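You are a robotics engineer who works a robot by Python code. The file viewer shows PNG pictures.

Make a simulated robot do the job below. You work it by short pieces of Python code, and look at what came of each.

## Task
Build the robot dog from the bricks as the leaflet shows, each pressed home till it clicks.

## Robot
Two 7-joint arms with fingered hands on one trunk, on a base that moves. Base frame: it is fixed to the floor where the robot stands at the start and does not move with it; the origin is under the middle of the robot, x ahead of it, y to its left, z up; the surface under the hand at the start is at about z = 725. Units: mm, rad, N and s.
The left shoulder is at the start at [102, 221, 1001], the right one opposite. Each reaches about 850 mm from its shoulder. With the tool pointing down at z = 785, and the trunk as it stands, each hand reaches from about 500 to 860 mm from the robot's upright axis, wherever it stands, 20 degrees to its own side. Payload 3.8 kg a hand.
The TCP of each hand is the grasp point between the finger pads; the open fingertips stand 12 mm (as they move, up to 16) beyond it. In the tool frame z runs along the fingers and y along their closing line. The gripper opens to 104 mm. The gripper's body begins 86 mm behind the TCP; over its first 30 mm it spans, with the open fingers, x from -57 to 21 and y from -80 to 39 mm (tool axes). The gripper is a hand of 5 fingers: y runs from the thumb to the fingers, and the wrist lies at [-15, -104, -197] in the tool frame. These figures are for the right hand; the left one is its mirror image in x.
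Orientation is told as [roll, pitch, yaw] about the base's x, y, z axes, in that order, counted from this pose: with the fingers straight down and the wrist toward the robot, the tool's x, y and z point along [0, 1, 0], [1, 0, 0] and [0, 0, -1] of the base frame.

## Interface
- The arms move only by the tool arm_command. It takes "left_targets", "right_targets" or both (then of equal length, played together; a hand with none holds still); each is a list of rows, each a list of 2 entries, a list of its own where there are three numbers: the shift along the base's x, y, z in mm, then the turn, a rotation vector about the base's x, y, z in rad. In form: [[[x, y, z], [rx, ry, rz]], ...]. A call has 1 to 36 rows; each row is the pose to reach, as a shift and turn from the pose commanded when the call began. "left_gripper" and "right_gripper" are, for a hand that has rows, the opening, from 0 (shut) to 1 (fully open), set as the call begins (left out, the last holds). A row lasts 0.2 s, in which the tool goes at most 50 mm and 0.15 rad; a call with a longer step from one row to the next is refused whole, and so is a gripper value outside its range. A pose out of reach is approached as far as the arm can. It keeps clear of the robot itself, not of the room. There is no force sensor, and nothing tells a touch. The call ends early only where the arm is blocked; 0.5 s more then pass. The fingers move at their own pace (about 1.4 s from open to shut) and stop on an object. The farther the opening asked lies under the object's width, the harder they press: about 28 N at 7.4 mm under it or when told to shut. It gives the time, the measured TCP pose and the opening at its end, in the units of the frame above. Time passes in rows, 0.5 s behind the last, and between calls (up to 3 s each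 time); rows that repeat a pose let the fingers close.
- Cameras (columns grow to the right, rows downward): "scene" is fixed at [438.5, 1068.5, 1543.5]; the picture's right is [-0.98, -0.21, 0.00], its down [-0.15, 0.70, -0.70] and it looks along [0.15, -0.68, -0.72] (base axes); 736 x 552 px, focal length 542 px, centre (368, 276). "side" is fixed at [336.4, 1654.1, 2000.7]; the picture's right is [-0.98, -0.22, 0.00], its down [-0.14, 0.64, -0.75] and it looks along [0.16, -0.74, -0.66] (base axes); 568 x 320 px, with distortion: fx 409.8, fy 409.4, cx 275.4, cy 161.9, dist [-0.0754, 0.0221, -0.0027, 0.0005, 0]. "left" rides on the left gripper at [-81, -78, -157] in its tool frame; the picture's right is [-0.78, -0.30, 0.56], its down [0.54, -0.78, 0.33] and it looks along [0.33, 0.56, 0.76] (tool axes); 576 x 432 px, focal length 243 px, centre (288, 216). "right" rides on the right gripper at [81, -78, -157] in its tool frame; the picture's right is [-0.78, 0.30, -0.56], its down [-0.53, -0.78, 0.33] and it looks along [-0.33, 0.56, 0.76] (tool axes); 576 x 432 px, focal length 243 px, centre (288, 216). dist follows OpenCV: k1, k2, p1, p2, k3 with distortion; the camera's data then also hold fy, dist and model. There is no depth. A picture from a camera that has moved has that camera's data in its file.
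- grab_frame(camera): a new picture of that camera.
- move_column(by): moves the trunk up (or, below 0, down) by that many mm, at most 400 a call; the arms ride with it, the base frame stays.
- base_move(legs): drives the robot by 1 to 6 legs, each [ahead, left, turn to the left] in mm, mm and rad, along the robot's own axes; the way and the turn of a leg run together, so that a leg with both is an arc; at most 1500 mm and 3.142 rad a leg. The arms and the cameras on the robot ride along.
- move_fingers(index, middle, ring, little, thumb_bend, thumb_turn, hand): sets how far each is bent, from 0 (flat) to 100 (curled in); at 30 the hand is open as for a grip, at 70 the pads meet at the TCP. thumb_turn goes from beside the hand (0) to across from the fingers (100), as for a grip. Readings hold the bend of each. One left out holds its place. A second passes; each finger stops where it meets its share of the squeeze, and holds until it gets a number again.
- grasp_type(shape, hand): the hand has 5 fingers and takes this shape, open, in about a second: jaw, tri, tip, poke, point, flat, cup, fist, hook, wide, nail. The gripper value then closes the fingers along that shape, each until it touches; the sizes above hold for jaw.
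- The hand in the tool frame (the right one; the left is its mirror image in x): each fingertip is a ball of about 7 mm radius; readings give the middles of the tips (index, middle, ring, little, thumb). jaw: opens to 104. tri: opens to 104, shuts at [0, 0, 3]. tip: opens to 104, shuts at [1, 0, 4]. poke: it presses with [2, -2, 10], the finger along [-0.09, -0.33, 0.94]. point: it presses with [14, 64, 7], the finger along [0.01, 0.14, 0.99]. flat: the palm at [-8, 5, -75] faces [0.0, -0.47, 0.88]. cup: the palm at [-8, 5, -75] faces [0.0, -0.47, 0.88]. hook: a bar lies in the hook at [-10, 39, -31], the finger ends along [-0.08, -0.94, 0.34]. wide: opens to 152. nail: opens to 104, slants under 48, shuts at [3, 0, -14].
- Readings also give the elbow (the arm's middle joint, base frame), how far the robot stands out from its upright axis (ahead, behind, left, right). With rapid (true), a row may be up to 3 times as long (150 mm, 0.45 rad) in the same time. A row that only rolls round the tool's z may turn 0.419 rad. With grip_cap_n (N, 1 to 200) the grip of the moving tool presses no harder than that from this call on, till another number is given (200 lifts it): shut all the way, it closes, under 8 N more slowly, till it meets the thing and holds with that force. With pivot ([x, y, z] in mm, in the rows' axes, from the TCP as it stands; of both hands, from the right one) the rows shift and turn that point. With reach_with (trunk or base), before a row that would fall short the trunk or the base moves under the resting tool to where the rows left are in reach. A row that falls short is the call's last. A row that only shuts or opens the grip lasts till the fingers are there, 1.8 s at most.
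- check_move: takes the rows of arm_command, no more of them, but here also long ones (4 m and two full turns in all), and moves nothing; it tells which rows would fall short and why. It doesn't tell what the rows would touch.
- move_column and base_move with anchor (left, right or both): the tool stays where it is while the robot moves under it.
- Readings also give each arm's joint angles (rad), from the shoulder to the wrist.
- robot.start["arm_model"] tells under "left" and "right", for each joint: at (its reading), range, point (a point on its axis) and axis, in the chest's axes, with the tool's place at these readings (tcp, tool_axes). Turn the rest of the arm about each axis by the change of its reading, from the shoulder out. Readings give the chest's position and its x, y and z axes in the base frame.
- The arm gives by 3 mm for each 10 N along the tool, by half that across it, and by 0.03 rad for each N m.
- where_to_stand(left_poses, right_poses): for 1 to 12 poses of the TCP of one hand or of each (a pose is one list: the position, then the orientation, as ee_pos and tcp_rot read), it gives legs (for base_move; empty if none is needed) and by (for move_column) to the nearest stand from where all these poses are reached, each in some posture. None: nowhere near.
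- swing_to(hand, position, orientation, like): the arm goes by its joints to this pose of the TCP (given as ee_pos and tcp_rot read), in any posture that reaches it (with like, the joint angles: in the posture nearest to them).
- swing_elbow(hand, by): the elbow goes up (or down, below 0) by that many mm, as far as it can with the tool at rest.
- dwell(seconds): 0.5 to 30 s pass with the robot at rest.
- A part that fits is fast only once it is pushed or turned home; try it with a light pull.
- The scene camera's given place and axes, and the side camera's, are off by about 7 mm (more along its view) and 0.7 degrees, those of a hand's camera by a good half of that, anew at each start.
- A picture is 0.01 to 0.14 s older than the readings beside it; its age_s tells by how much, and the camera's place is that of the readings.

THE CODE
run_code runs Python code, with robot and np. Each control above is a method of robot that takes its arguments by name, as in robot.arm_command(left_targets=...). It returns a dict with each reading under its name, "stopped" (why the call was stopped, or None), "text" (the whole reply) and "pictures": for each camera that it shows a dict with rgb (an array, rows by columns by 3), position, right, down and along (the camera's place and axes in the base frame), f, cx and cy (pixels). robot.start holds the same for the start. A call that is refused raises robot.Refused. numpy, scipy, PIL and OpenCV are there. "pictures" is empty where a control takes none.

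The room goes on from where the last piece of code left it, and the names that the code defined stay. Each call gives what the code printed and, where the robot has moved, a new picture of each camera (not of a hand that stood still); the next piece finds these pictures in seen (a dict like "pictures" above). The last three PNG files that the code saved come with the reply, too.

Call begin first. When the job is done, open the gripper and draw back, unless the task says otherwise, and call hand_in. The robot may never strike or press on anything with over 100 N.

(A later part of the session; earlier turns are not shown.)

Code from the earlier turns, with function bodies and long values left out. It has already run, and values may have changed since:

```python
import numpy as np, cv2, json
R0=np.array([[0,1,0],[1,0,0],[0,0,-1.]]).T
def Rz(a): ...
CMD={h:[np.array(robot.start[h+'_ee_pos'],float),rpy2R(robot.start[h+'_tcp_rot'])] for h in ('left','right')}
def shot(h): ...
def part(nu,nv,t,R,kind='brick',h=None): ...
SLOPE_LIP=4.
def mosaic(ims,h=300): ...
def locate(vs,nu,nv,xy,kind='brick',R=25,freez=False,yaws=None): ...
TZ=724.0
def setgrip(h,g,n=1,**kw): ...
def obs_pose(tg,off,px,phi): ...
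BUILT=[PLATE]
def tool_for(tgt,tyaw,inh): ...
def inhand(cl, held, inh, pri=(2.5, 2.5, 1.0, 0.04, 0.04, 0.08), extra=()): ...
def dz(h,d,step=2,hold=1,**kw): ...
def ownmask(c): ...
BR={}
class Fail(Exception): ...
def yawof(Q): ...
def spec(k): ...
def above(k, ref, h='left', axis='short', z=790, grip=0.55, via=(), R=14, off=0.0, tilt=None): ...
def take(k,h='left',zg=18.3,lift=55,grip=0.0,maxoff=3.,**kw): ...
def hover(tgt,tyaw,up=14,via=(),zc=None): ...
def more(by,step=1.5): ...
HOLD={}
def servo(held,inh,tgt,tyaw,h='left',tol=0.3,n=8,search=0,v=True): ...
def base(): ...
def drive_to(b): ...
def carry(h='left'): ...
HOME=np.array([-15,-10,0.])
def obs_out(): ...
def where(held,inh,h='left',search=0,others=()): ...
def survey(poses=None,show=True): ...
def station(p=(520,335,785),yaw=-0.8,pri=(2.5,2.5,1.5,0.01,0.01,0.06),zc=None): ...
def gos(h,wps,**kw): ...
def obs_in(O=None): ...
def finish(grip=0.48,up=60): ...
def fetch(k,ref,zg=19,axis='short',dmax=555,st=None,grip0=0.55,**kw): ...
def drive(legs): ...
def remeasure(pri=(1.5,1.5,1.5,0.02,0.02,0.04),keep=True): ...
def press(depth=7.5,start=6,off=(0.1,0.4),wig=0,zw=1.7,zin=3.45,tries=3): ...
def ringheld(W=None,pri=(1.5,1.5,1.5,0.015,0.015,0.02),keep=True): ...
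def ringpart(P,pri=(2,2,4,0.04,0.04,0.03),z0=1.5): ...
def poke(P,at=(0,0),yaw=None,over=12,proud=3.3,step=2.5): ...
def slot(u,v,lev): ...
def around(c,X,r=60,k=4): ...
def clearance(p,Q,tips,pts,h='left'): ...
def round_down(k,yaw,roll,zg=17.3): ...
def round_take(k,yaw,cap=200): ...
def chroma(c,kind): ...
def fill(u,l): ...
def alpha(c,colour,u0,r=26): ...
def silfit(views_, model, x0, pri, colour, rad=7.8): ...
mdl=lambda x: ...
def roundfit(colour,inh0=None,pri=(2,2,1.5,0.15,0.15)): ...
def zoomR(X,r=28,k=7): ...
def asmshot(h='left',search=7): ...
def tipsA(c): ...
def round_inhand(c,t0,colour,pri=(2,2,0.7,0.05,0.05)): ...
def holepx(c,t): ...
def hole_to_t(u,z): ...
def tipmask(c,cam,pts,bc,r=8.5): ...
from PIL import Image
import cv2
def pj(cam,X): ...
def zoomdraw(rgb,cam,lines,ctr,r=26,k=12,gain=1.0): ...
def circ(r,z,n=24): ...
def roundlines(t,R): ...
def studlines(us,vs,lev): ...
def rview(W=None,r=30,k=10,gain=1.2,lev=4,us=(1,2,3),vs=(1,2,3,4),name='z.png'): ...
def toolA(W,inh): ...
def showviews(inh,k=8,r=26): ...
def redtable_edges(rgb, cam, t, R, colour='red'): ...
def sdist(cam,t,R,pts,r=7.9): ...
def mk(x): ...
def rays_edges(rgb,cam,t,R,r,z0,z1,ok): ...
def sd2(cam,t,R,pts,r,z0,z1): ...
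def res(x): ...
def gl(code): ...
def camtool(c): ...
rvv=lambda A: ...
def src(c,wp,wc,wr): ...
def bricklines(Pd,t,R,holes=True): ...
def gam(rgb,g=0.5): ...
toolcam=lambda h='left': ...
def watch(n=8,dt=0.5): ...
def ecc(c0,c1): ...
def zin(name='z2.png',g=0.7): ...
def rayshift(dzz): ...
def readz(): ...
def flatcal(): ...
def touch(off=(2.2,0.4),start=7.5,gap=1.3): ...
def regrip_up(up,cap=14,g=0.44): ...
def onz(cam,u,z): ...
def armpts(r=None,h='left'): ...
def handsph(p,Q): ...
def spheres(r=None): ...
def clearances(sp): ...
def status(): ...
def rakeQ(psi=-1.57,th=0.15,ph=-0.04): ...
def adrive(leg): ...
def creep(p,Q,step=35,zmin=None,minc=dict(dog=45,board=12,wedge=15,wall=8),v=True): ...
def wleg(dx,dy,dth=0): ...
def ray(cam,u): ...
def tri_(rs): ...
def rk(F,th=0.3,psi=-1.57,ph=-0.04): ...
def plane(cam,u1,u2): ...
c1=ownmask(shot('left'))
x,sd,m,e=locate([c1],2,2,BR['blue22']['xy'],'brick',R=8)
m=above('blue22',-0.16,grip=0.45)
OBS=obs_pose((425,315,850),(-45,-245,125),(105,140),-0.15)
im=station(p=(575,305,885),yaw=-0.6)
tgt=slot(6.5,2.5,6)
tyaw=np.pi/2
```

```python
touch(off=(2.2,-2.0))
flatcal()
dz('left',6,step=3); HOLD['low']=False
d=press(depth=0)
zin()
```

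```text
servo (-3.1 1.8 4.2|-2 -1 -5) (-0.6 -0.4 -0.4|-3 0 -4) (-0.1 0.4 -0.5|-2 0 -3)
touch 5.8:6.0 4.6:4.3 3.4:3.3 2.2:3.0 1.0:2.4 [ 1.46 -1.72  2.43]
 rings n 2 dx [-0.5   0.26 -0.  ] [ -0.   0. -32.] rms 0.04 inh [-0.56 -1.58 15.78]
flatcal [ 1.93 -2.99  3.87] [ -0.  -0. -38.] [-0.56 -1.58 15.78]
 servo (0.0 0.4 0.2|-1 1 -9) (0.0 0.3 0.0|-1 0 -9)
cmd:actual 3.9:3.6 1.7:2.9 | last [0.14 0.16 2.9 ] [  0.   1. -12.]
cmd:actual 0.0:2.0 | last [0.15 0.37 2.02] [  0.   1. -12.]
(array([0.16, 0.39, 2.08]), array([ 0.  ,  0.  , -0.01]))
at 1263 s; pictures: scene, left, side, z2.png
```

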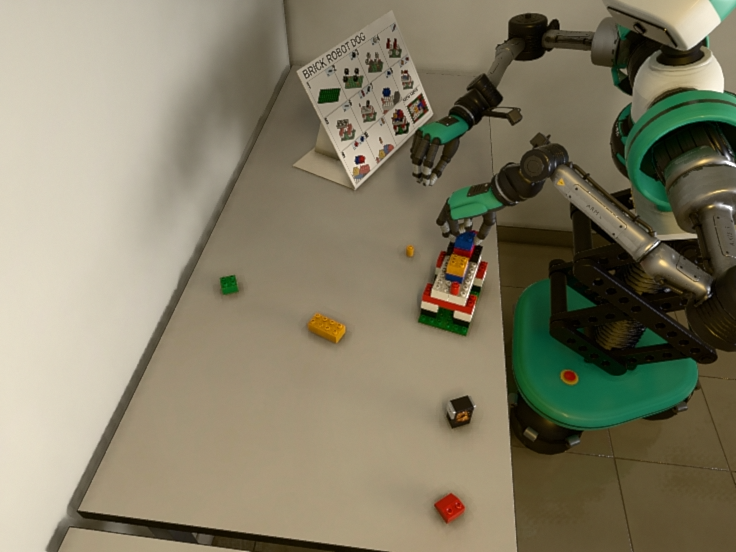

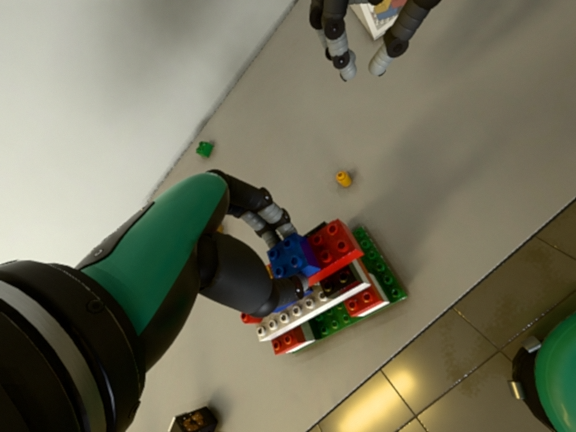

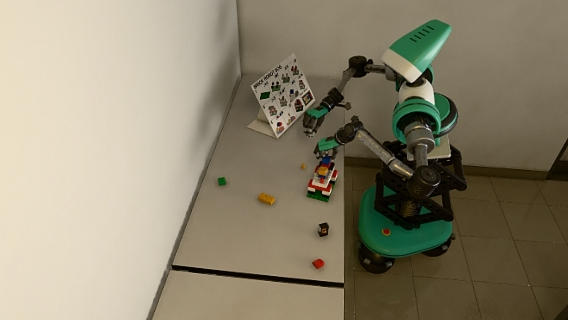

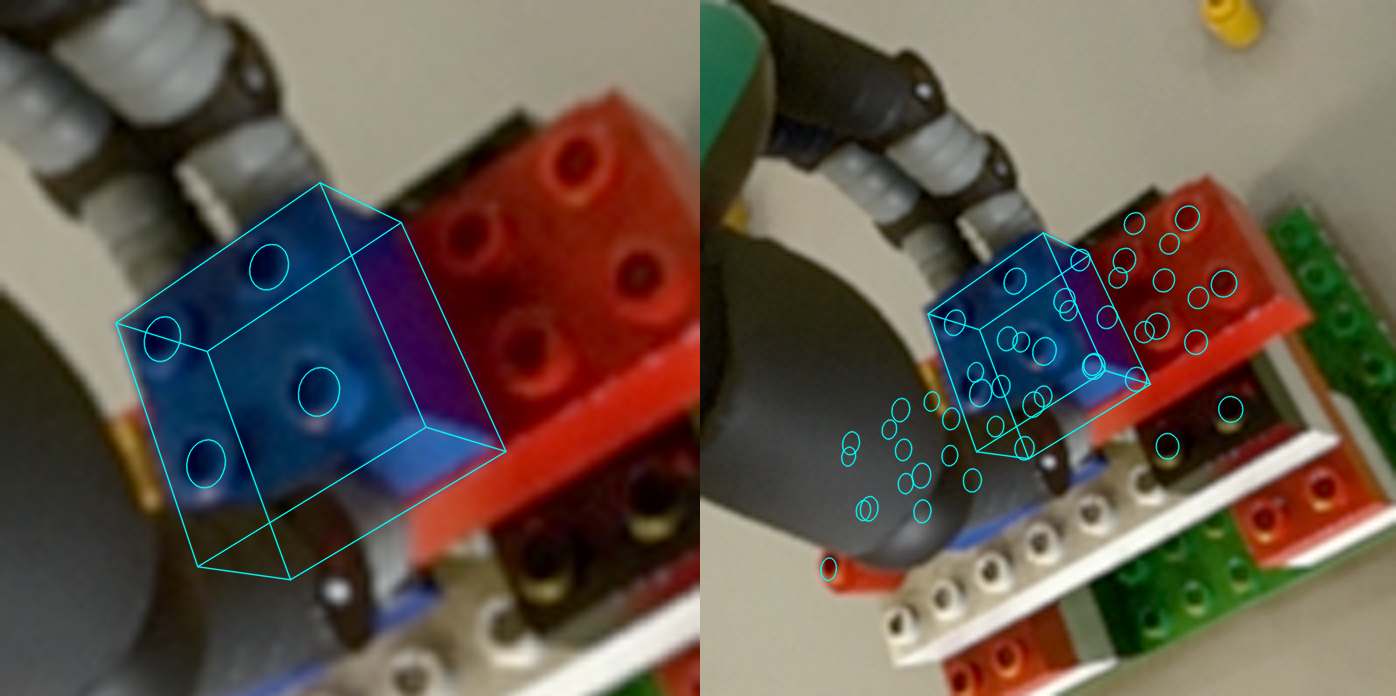

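```python
r=setgrip('left',0.0,2,grip_cap_n=22)
d=more(7.5)
if d[2]<-0.8:
    im=finish(0.46,60); Image.fromarray(im).save('z.png')
else: zin()
```

```text
cmd:actual -1.5:2.1 -3.0:1.4 -4.5:0.8 -6.0:-1.3 -7.5:-1.8 | last [ 0.69  0.16 -1.81] [  3.   4. -14.]
placed: off [ 0.29  0.34 -0.46] rot [-15. -33.  -3.] sd [0.1  0.06 0.05] e [0.2, 6.6] ASM [423.85 335.39] -1.711 [[0.0, 0.0, -0.2], [-0.6, 0.7, -2.1]]
at 1271 s; pictures: scene, left, side, z.png
```

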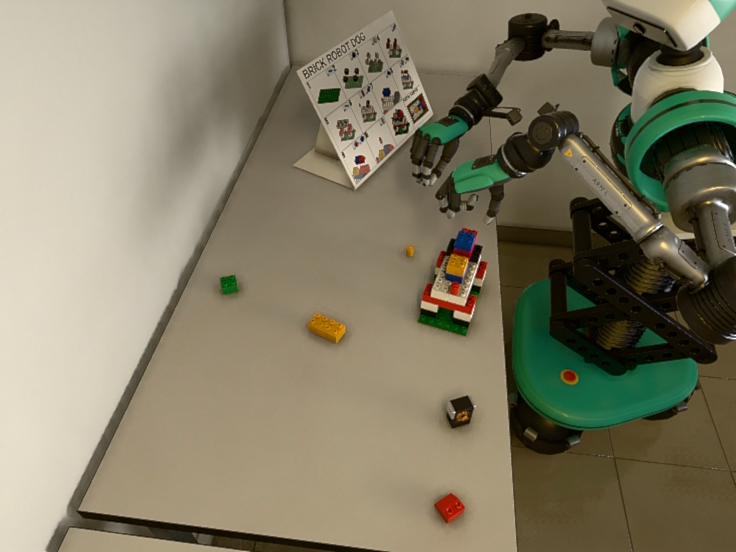

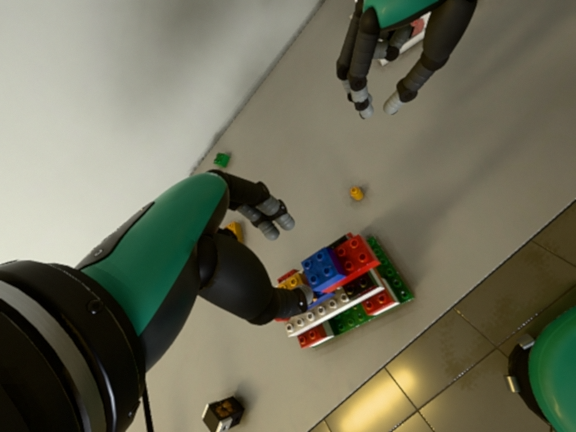

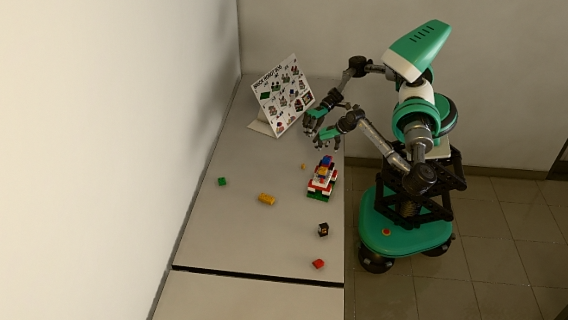

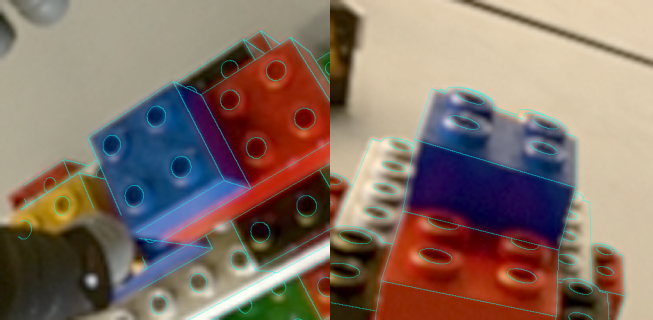

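```python
print(BR['redslope'].get('xy'),BR['redslope'].get('yaw'),spec('redslope'),SLOPE_LIP)
obs_out(); carry(); drive_to((-12,150,0)); status()
creep([400,700,900],Rz(0.6)@R0,step=48,v=False); status()
creep([385,745,815],Rz(0.8)@R0,step=40,v=False); status()
c1=ownmask(shot('left'))
Image.fromarray(cv2.resize(gam(c1['rgb'][190:330,240:400],0.8),None,fx=6,fy=6,interpolation=cv2.INTER_CUBIC)).save('l.png')
```

```text
[380. 748.] None (2, 2, 'slope') 4.0
base [-15.9 146.9   0. ] clear 140 None
elbow [  70.  657. 1005.] wrist [ 365.  601. 1142.] tcp [456.6 548.4 942.7] {'board': (590, 'knuckle'), 'wedge': (683, 'knuckle'), 'dog': (217, 'knuckle'), 'wall': (448, 'knuckle')} [-0.34  1.4   1.04  1.99  1.67 -1.35 -0.11]
elbow [ 15. 640. 946.] wrist [ 306.  653. 1100.] tcp [400.1 699.6 900.7] {'board': (686, 'cam'), 'wedge': (777, 'cam'), 'dog': (268, 'cam'), 'wall': (502, 'knuckle')} [-0.41  1.11  1.14  2.05  1.04 -1.54  0.56]
elbow [-13. 627. 924.] wrist [ 299.  682. 1014.] tcp [382.7 744.5 816. ] {'board': (687, 'cam'), 'wedge': (793, 'cam'), 'dog': (243, 'cam'), 'wall': (518, 'knuckle')} [-0.48  1.    1.02  2.    0.84 -1.38  0.69]
at 1285 s; pictures: scene, right, left, side, l.png
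```

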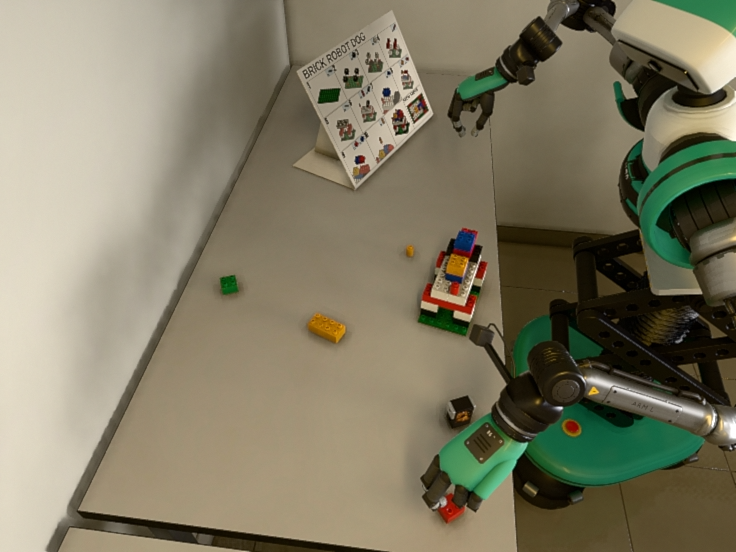

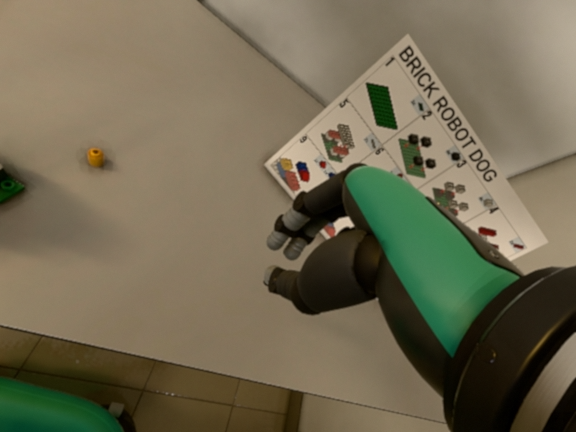

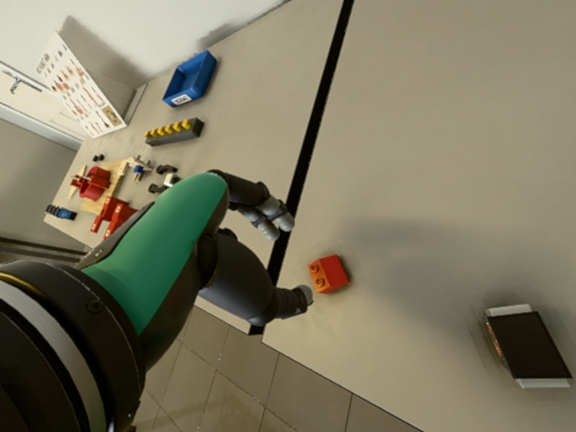

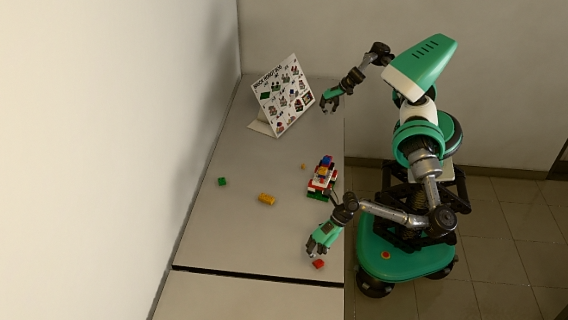

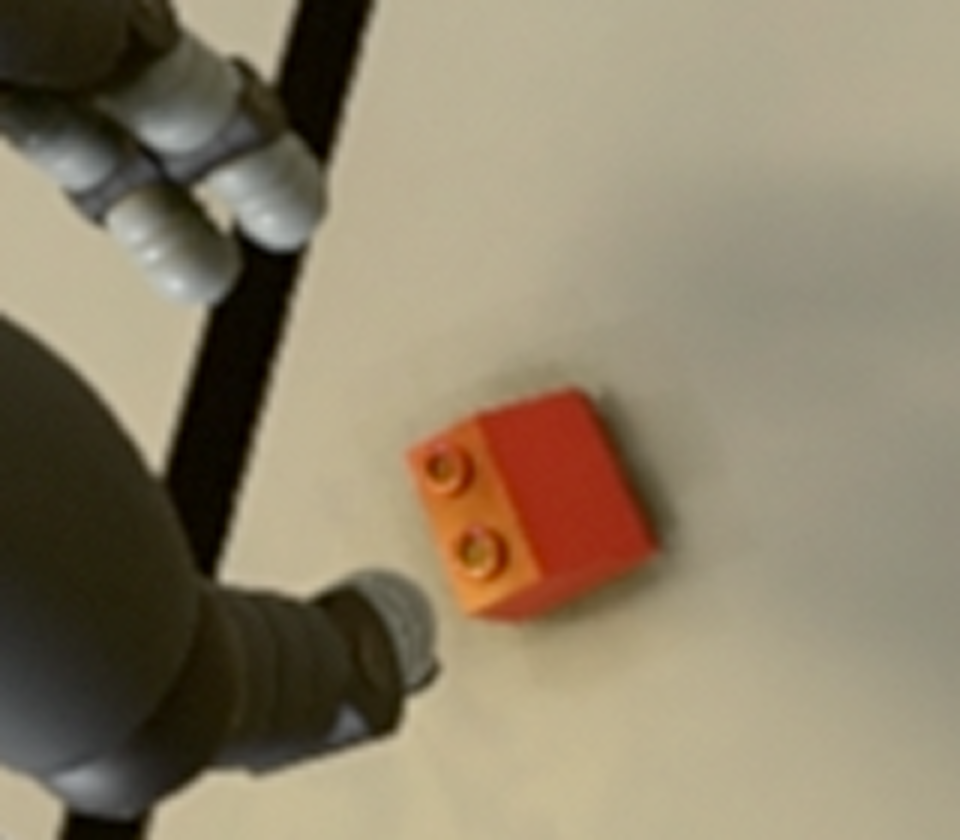

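```python
g0=onz(c1['cam'],(328,274),736)[:2]
x,sd,m,e=locate([c1],2,2,g0,'slope',R=8,yaws=-0.77+np.arange(-0.3,0.31,0.05)); print(g0,x,sd,e)
BR['redslope']['xy']=x[:2].copy(); BR['redslope']['yaw']=x[2]
m=above('redslope',0.8,grip=0.5); status()
Image.fromarray(mosaic([m],500)).save('z.png')
```

```text
[381.2  745.97] [381.91 746.64  -0.79 724.   743.2 ] [0.06 0.06 0.   0.   0.  ] [7.2]
redslope seen [382.14 746.54  -0.79] moved [ 0.23 -0.1 ] [8.0]
elbow [-20. 623. 920.] wrist [297. 685. 988.] tcp [381.5 747.  789.7] {'board': (681, 'cam'), 'wedge': (791, 'cam'), 'dog': (232, 'cam'), 'wall': (519, 'knuckle')} [-0.51  0.97  0.98  1.98  0.82 -1.3   0.68]
at 1286 s; pictures: scene, left, side, z.png
```

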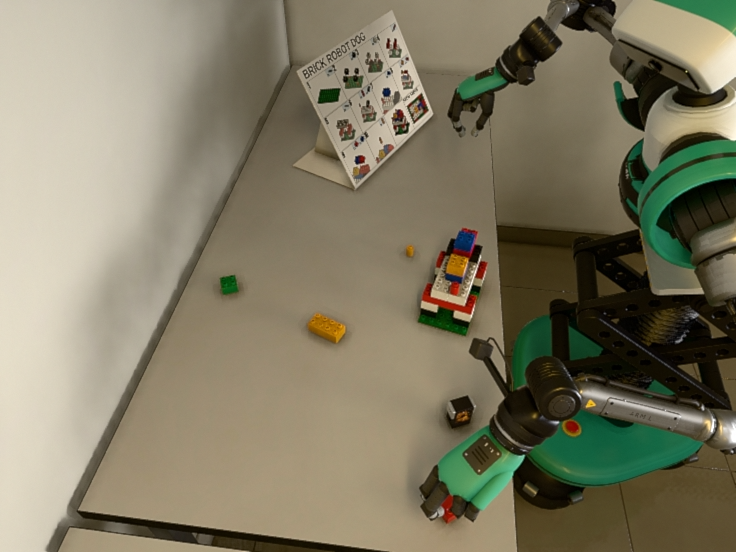

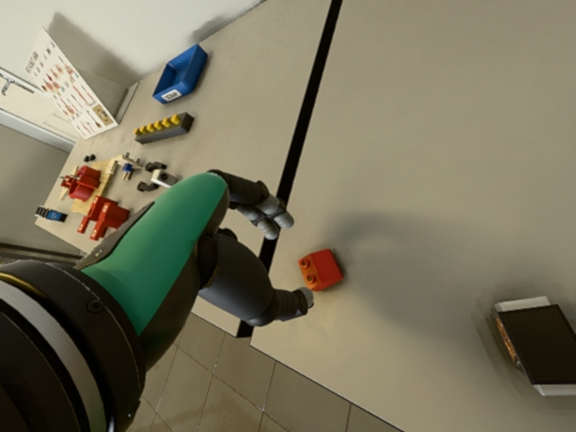

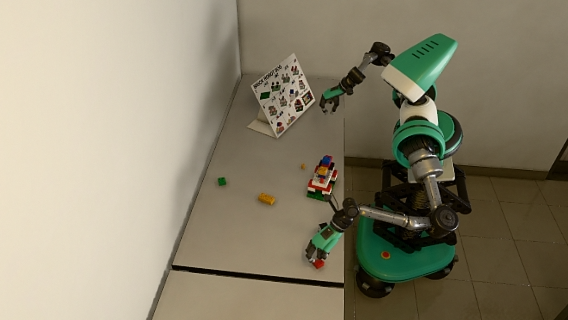

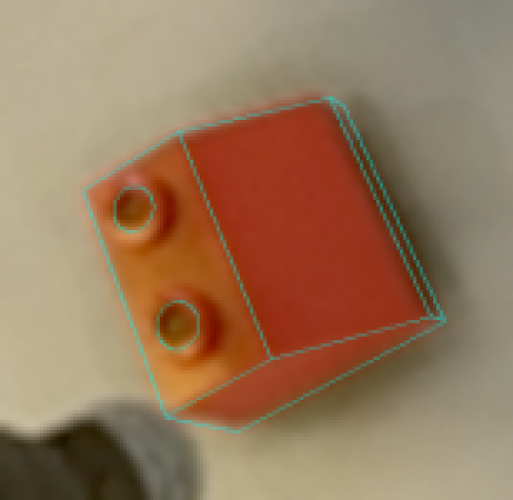

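```python
def take_off(k,offx,zg,cap=14,lift=55,h='left'):
    nu,nv,kind=spec(k); b=BR[k]; Q=CMD[h][1]; xy=b['xy']+(Q@[offx,0,0])[:2]
    gos(h,[([*xy,TZ+zg+24],Q)],step=15); gos(h,[([*xy,TZ+zg+1],Q)],step=8,hold=2)
    for it in range(2):
        c1=ownmask(shot(h)); x,sd,m,e=locate([c1],nu,nv,b['xy'],kind,R=5,yaws=[b['yaw']]); p,Qt=c1['tp']
        tb=Qt.T@(np.array([x[0],x[1],TZ])-p); print('before closing',tb,'yaw',round(x[2]-b['yaw'],3),e)
        dv=tb-[-offx,-0.5,zg]
        if np.abs(dv[:2]).max()>3 or e[0]>12: raise Fail('brick not where expected')
        if np.abs(dv).max()<0.7 or it==1: break
        gos(h,[(CMD[h][0]+Qt@dv,Q)],hold=1)
    r=setgrip(h,0.0,4,grip_cap_n=cap); print('closed',r[h+'_width'],r[h+'_fingertips'])
    r=gos(h,[(CMD[h][0]+[0,0,lift],Q)],step=12,hold=2)
    c3=shot(h); Rb=Qt.T@Rz(x[2])
    held=part(nu,nv,[0,0,0],np.eye(3),kind); held['FL']=np.round(Rb); held['name']=k
    inh,im=inhand([c3],held,(np.array([tb[0],-1,tb[2]-1.5]),Rb),pri=(2,2,0.7,0.02,0.03,0.08))
    HOLD.update(held=held,inh=inh,plain=c3,h=h,im=np.hstack([mosaic([m],300),im]))
    return HOLD['im']
im=take_off('redslope',3.8,15.5)
Image.fromarray(im).save('z.png'); print(HOLD['inh'],HOLD['held']['FL'])
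```

```text
before closing [-2.12  0.41 17.02] yaw 0.013 [5.2]
before closing [-4.13 -0.82 14.01] yaw 0.021 [4.6]
closed 26.4 [[-8.8, 18.3, 4.1], [9.6, 18.6, 3.1], [24.9, -6.5, -62.6], [35.8, -8.5, -68.3], [-0.3, -23.4, 3.1]]
in hand [-3.87 -1.75 11.5 ] rot mrad [-24.   6.  31.] sd [0.22 0.22 0.47] [11. 12.  8.] e [2.3]
(array([-3.87, -1.75, 11.5 ]), array([[-1.  , -0.03, -0.01],
       [-0.03,  1.  , -0.02],
       [ 0.01, -0.02, -1.  ]])) [[-1.  0.  0.]
 [ 0.  1. -0.]
 [-0. -0. -1.]]
at 1292 s; pictures: scene, left, side, z.png
```

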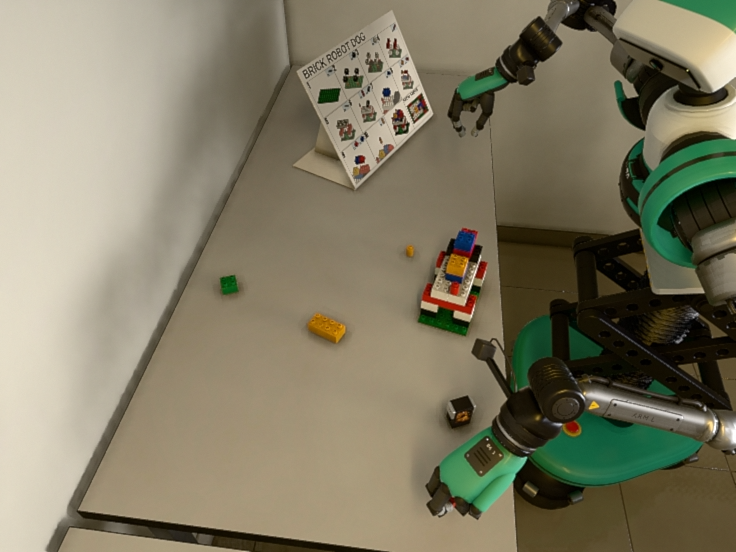

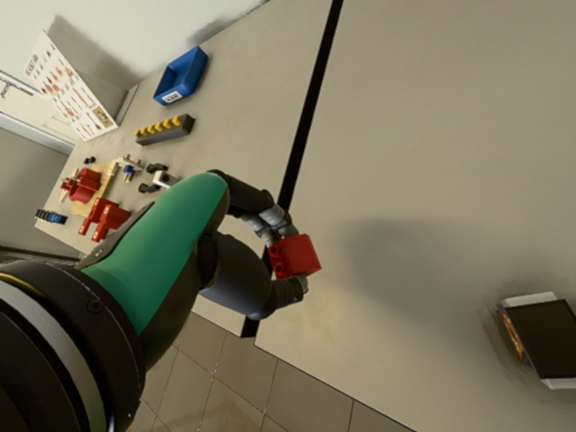

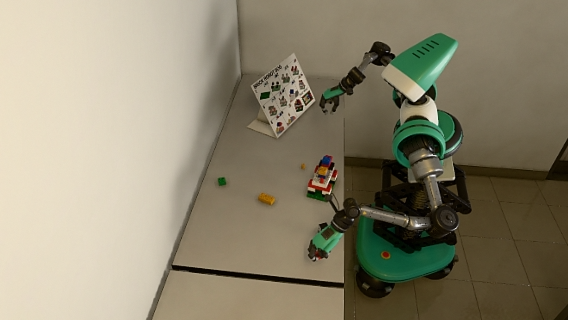

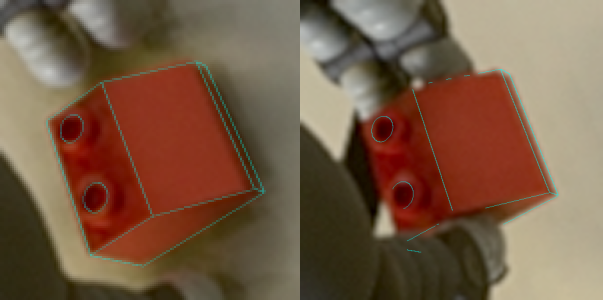

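```python
creep([470,640,930],Rz(0.1)@R0,step=48,v=False); status()
drive_to(HOME); status()
creep([575,345,900],Rz(-0.6)@R0,step=48,zmin=980,v=False); status()
obs_in()
im=station(p=(575,305,885),yaw=-0.6)
Image.fromarray(im).save('z.png')
tgt=slot(8.5,2.5,6); tyaw=0.; HOLD['low']=False
print(tgt,yawof(tool_for(tgt,tyaw,HOLD['inh'])[1]))
hover(tgt+[4,0,0],tyaw,up=32); HOLD['tgt']=tgt; status()
zin()
```

```text
elbow [ 63. 658. 994.] wrist [ 364.  647. 1128.] tcp [469.2 641.6 929.6] {'board': (663, 'cam'), 'wedge': (747, 'cam'), 'dog': (272, 'cam'), 'wall': (438, 'knuckle')} [-0.31  1.35  0.99  1.88  1.37 -1.37  0.22]
base [-16.8   -5.     0.01] clear 153 None
elbow [ 64. 506. 993.] wrist [ 365.  495. 1126.] tcp [470.2 489.8 928.8] {'board': (540, 'knuckle'), 'wedge': (626, 'cam'), 'dog': (188, 'knuckle'), 'wall': (449, 'knuckle')} [-0.31  1.35  0.99  1.89  1.36 -1.37  0.22]
elbow [ 175.  480. 1105.] wrist [ 498.  414. 1098.] tcp [574.4 342.9 898.9] {'board': (352, 'knuckle'), 'wedge': (441, 'knuckle'), 'dog': (151, 'palm'), 'wall': (342, 'knuckle')} [-0.53  1.92  0.81  1.61  2.04 -0.92 -0.39]
inh [-3.87 -1.75 11.5 ] -> [-4.79 -1.91 10.75] rot [-30.   6.   7.] e [3.5, 19.3, 0.3, 5.8] [[0.0, 0.0, -0.4], [1.9, 1.1, -1.8]]
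[ 64.    0.  116.9] -0.13720283199894093
elbow [  76.  505. 1001.] wrist [ 321.  305. 1092.] tcp [415.1 274.9 891.3] {'board': (394, 'knuckle'), 'wedge': (476, 'knuckle'), 'dog': (64, 'little'), 'wall': (516, 'knuckle')} [-0.36  1.42  0.94  2.45  1.35 -1.34  0.64]
(array([ 2.06, -1.8 , 32.26]), array([-0.,  0., -0.]))
at 1310 s; pictures: scene, right, left, side, z.png, z2.png
```

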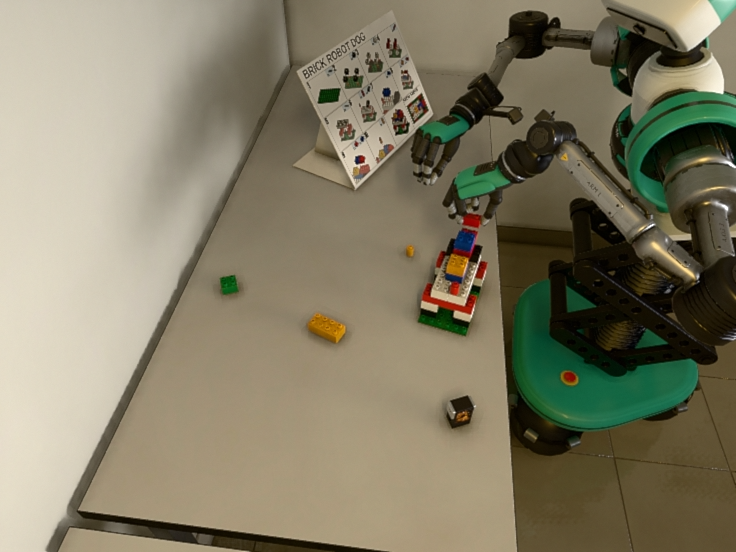

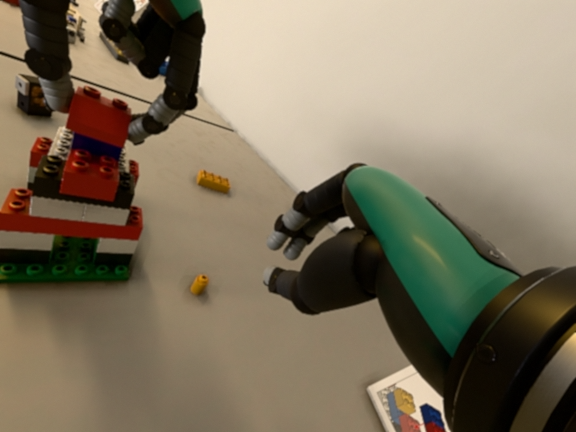

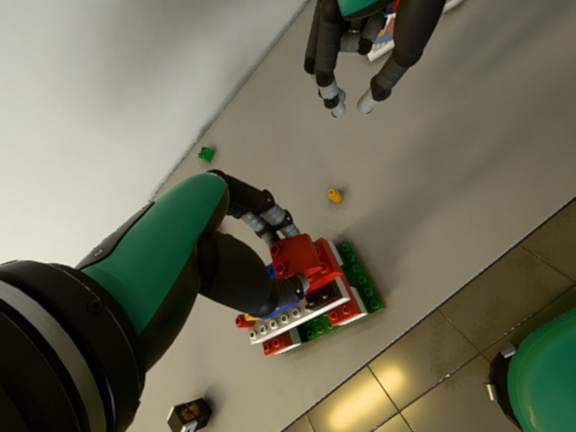

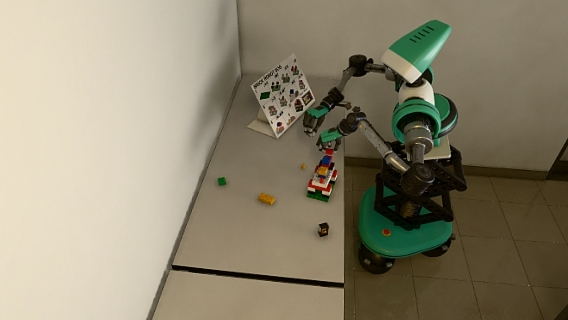

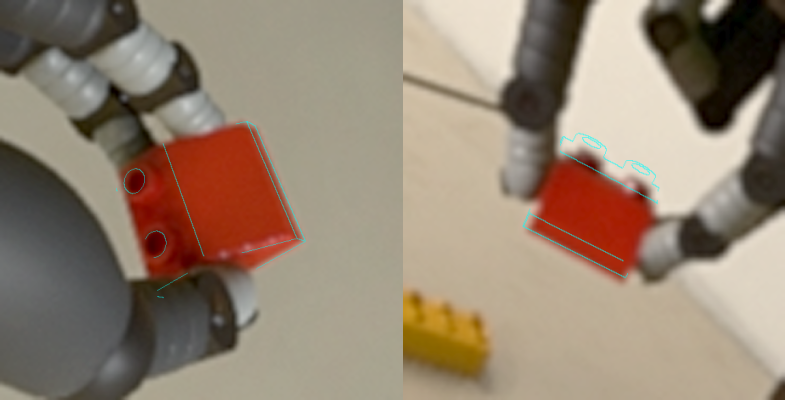

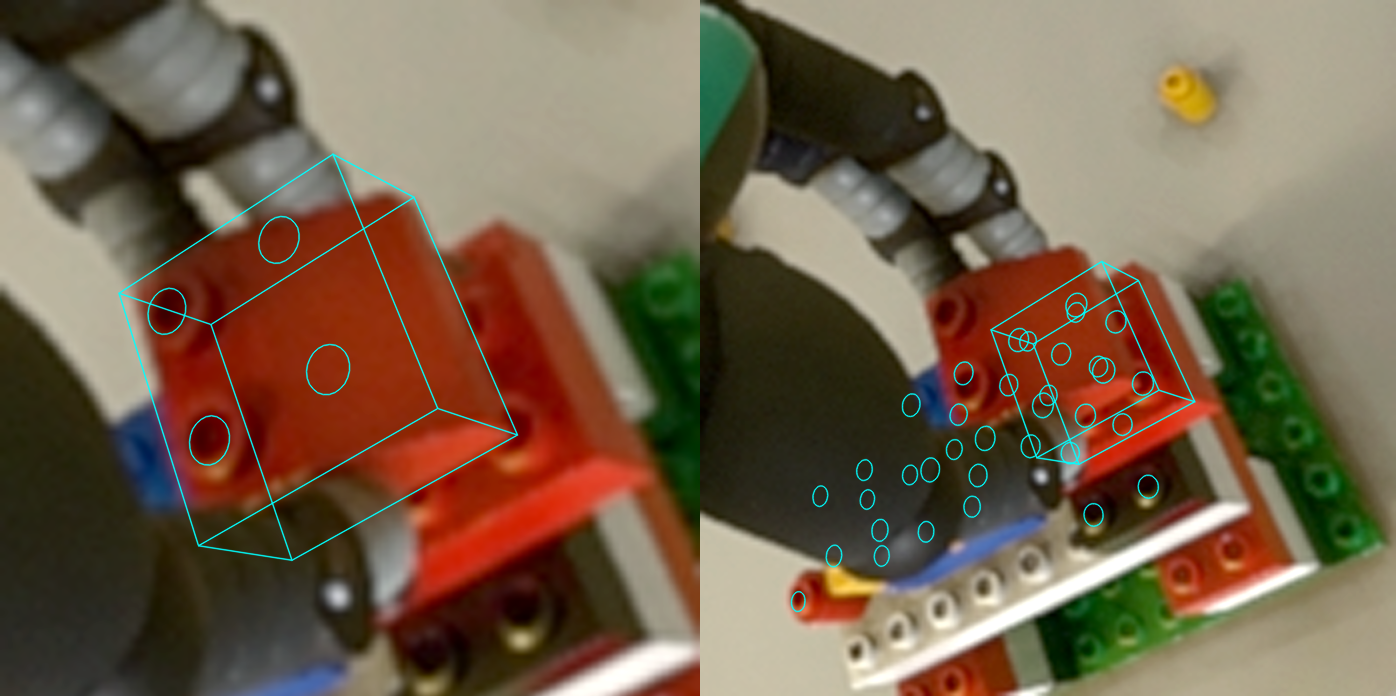

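```python
def slopelines(t,R):
    a=15.9;h=19.2;l=SLOPE_LIP
    prof=np.array([[-a,0],[a,0],[a,l],[0,h],[-a,h],[-a,0]])
    Ls=[np.c_[prof[:,0],np.full(6,s_),prof[:,1]] for s_ in (-a,a)]+[np.array([[p_[0],-a,p_[1]],[p_[0],a,p_[1]]]) for p_ in prof[:5]]
    Ls+=[circ(4.7,h+4.5)+[-8,s_,0] for s_ in (-8,8)]
    return [l_@R.T+t for l_ in Ls]
def sview(name='z.png',o=None,W=None,r=45,k=7):
    W=W or where(HOLD['held'],HOLD['inh']); o=o or asmshot('right')
    L_=slopelines(W['t'],W['R'])
    Pr=[P_ for P_ in BUILT if P_.get('name')=='red24'][0]
    Lb=bricklines(Pr,Pr['t'],Pr['R'])[:2]+studlines((8,9),(2,3),6)
    rows=[np.hstack([zoomdraw(gam(W['c']['rgb'],.8),W['cam'],l_,W['t']+[0,0,6],r,k),zoomdraw(gam(o['rgb'],.8),o['acam'],l_,W['t']+[0,0,0],r,k)]) for l_ in (L_+Lb,[])]
    Image.fromarray(np.vstack(rows)).save(name); return W,o
W,o=sview()
```

```text
right [423.97 336.66 729.61] 6.420022487640381
at 1310 s; pictures: z.png
```

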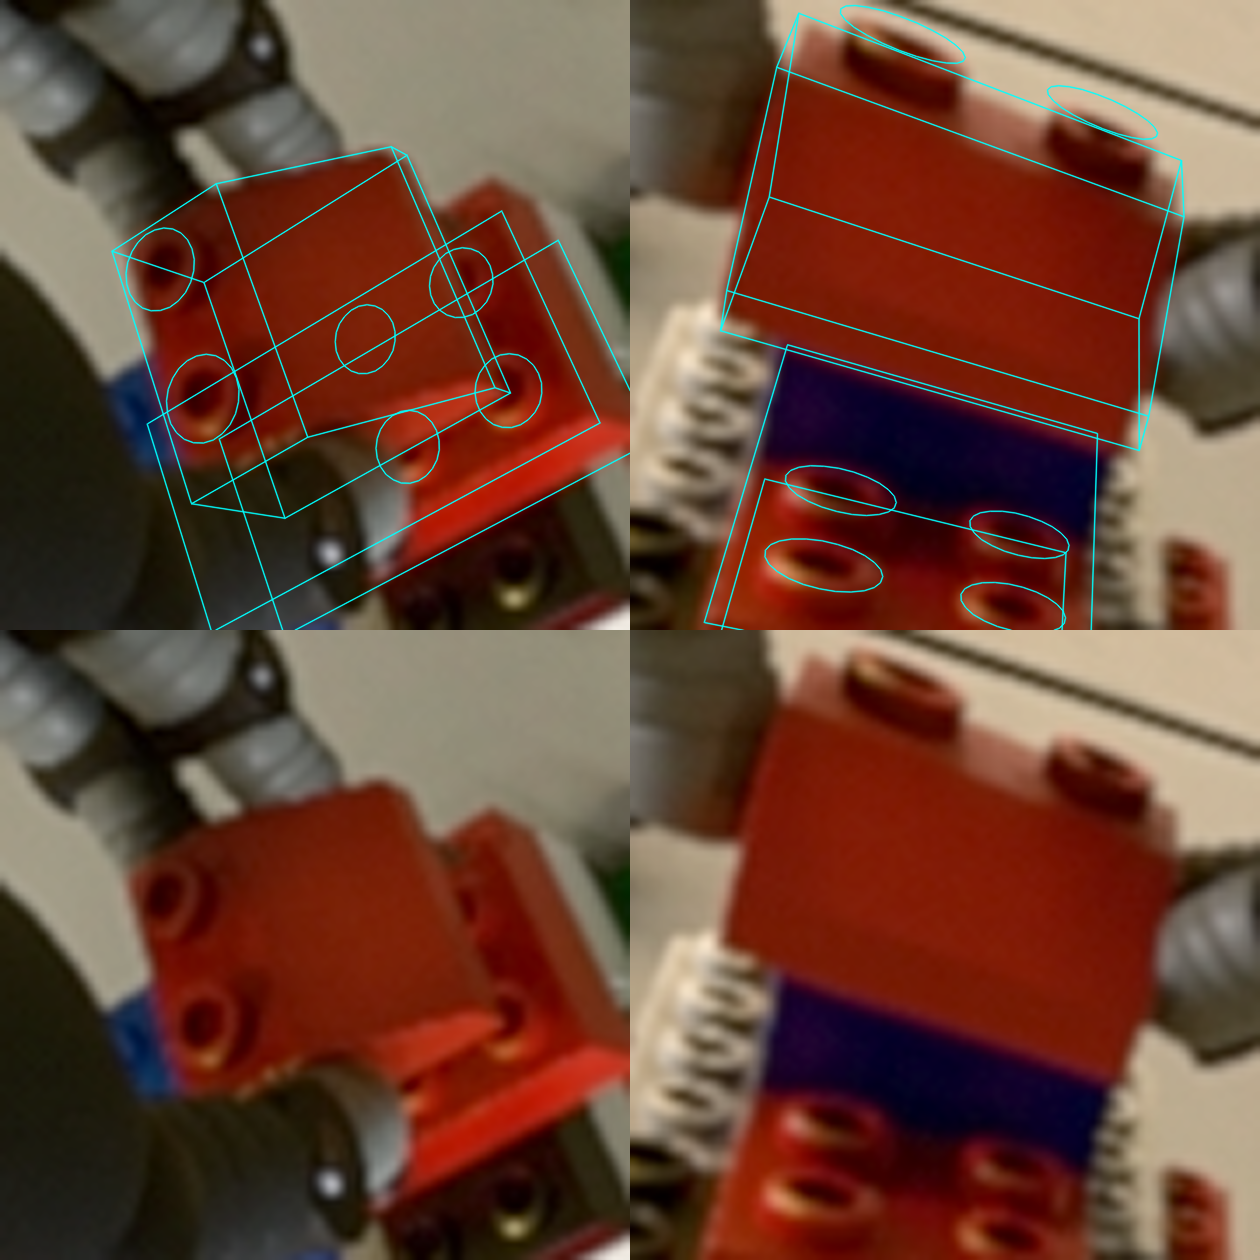

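```python
im=remeasure(pri=(1.5,1.5,1.5,0.03,0.05,0.04))
Image.fromarray(im).save('z2.png')
W=servo(HOLD['held'],HOLD['inh'],tgt+[3.5,0,28],tyaw,tol=0.5,n=4)
W,o=sview()
```

```text
brick-target [ 3.23 -2.03 31.86] rot mrad [-29. -63. -20.] sd [0.11 0.03 0.06] dx [ 0.35  0.16 -0.45] e [4.1, 7.2, 0.1, 4.8] asm [[-0.0, -0.0, 0.6, 0], [0.3, 1.8, -2.1, 1]]
inh [-4.79 -1.91 10.75] -> [-5.95 -2.1  11.19]
 servo (-0.3 -2.0 3.9|-28 -62 -20) (0.1 -0.6 -0.1|-2 -15 -4) (0.6 0.0 -0.2|-7 0 -5)
right [423.88 336.72 730.01] 9.760640144348145
at 1312 s; pictures: scene, left, side, z2.png, z.png
```

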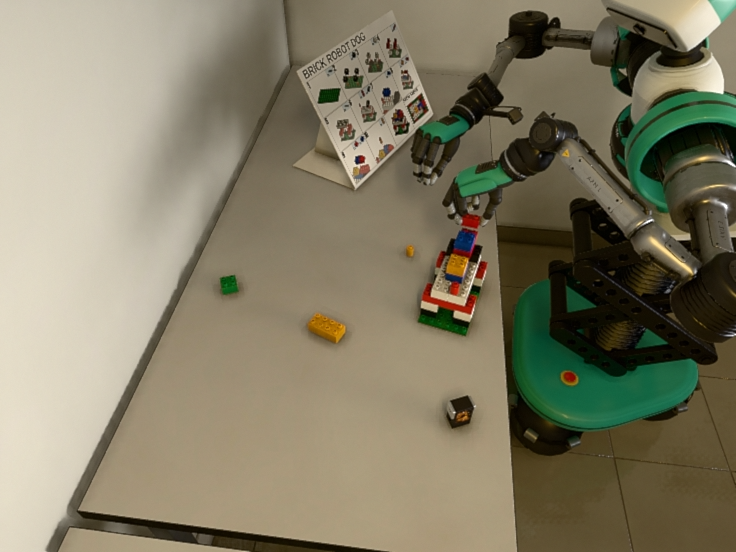

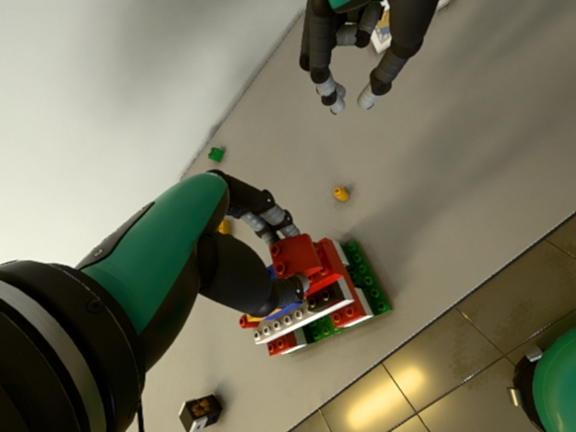

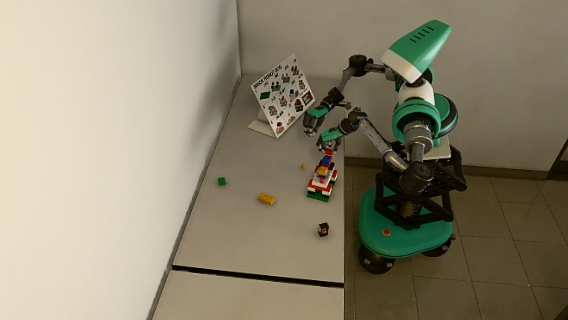

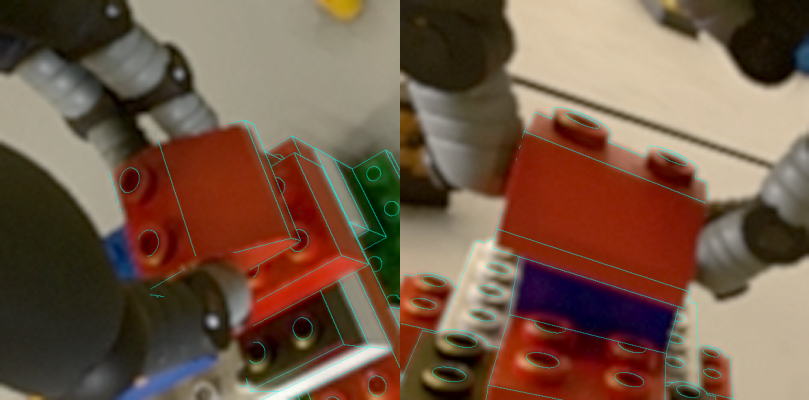

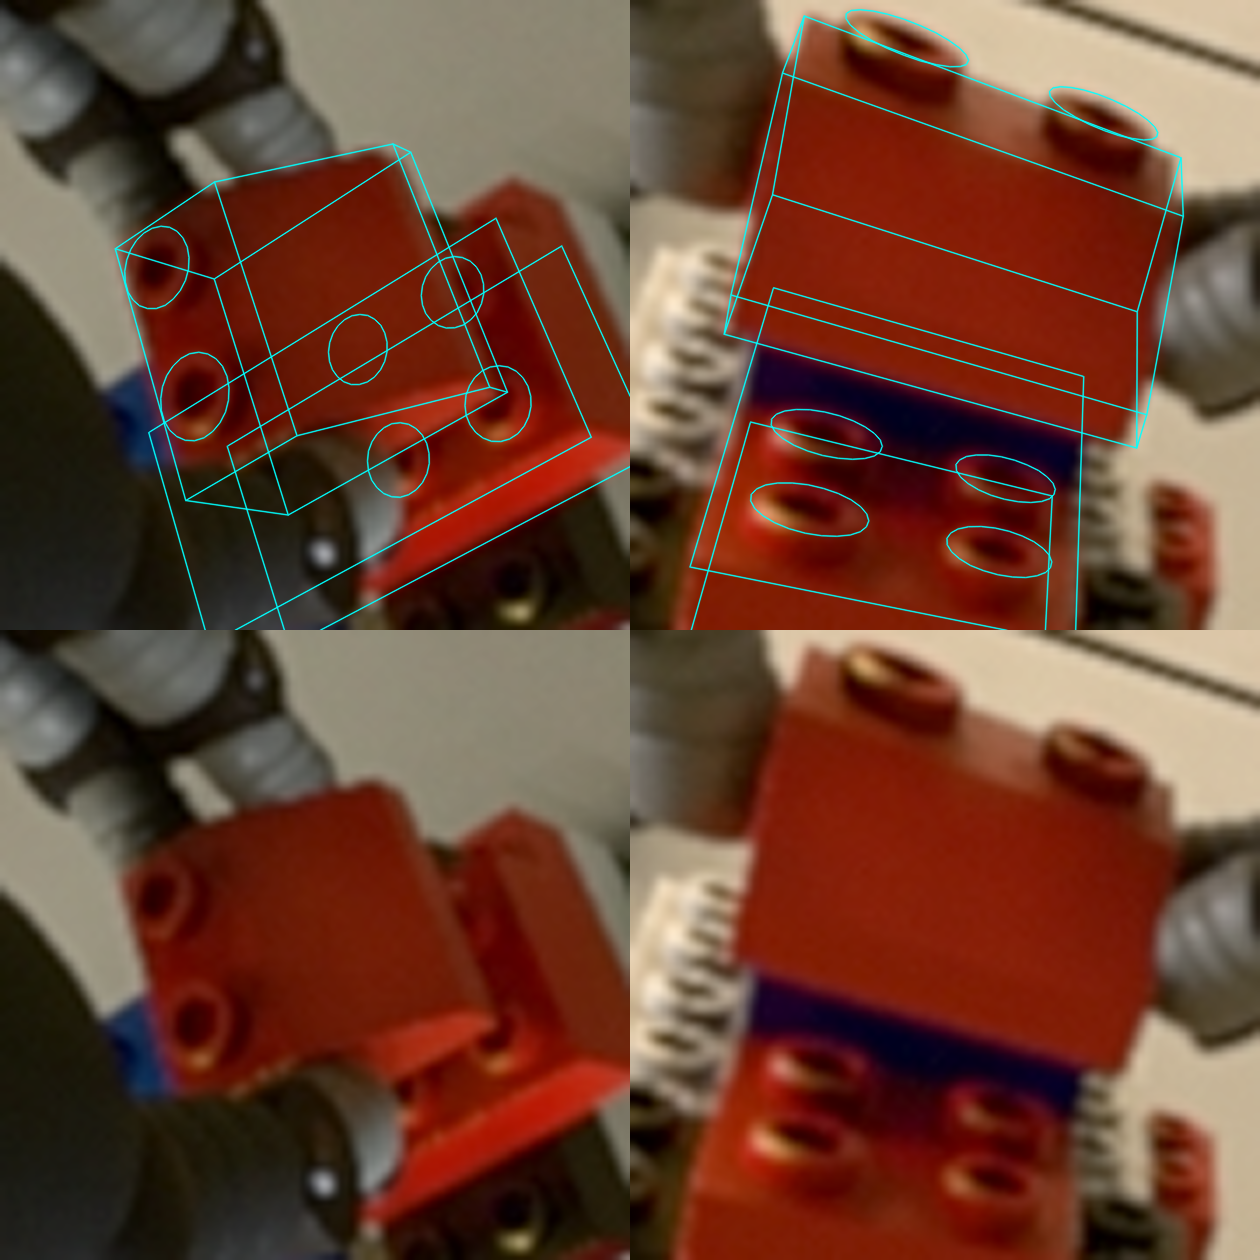

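```python
for i in range(3):
    dz('left',-6,step=3); print(readz())
touch(off=(3.2,0.3),start=8)
W,o=sview()
```

```text
(array([ 4.14, -0.2 , 21.43]), array([-0.01, -0.  , -0.  ]))
(array([ 3.37,  0.1 , 15.87]), array([-0.01, -0.  , -0.01]))
(array([3.52, 0.28, 9.94]), array([-0.01, -0.  , -0.01]))
 servo (0.3 -0.0 1.8|-5 -1 -5) (-0.1 0.8 -1.0|-8 0 -5) (0.4 -0.2 0.2|-7 0 -5)
touch 7.0:6.8 5.8:5.5 4.6:4.9 3.4:4.1 2.2:3.9 [3.72 0.11 3.86]
right [423.9  337.09 729.27] 5.3993330001831055
at 1318 s; pictures: scene, left, side, z.png
```

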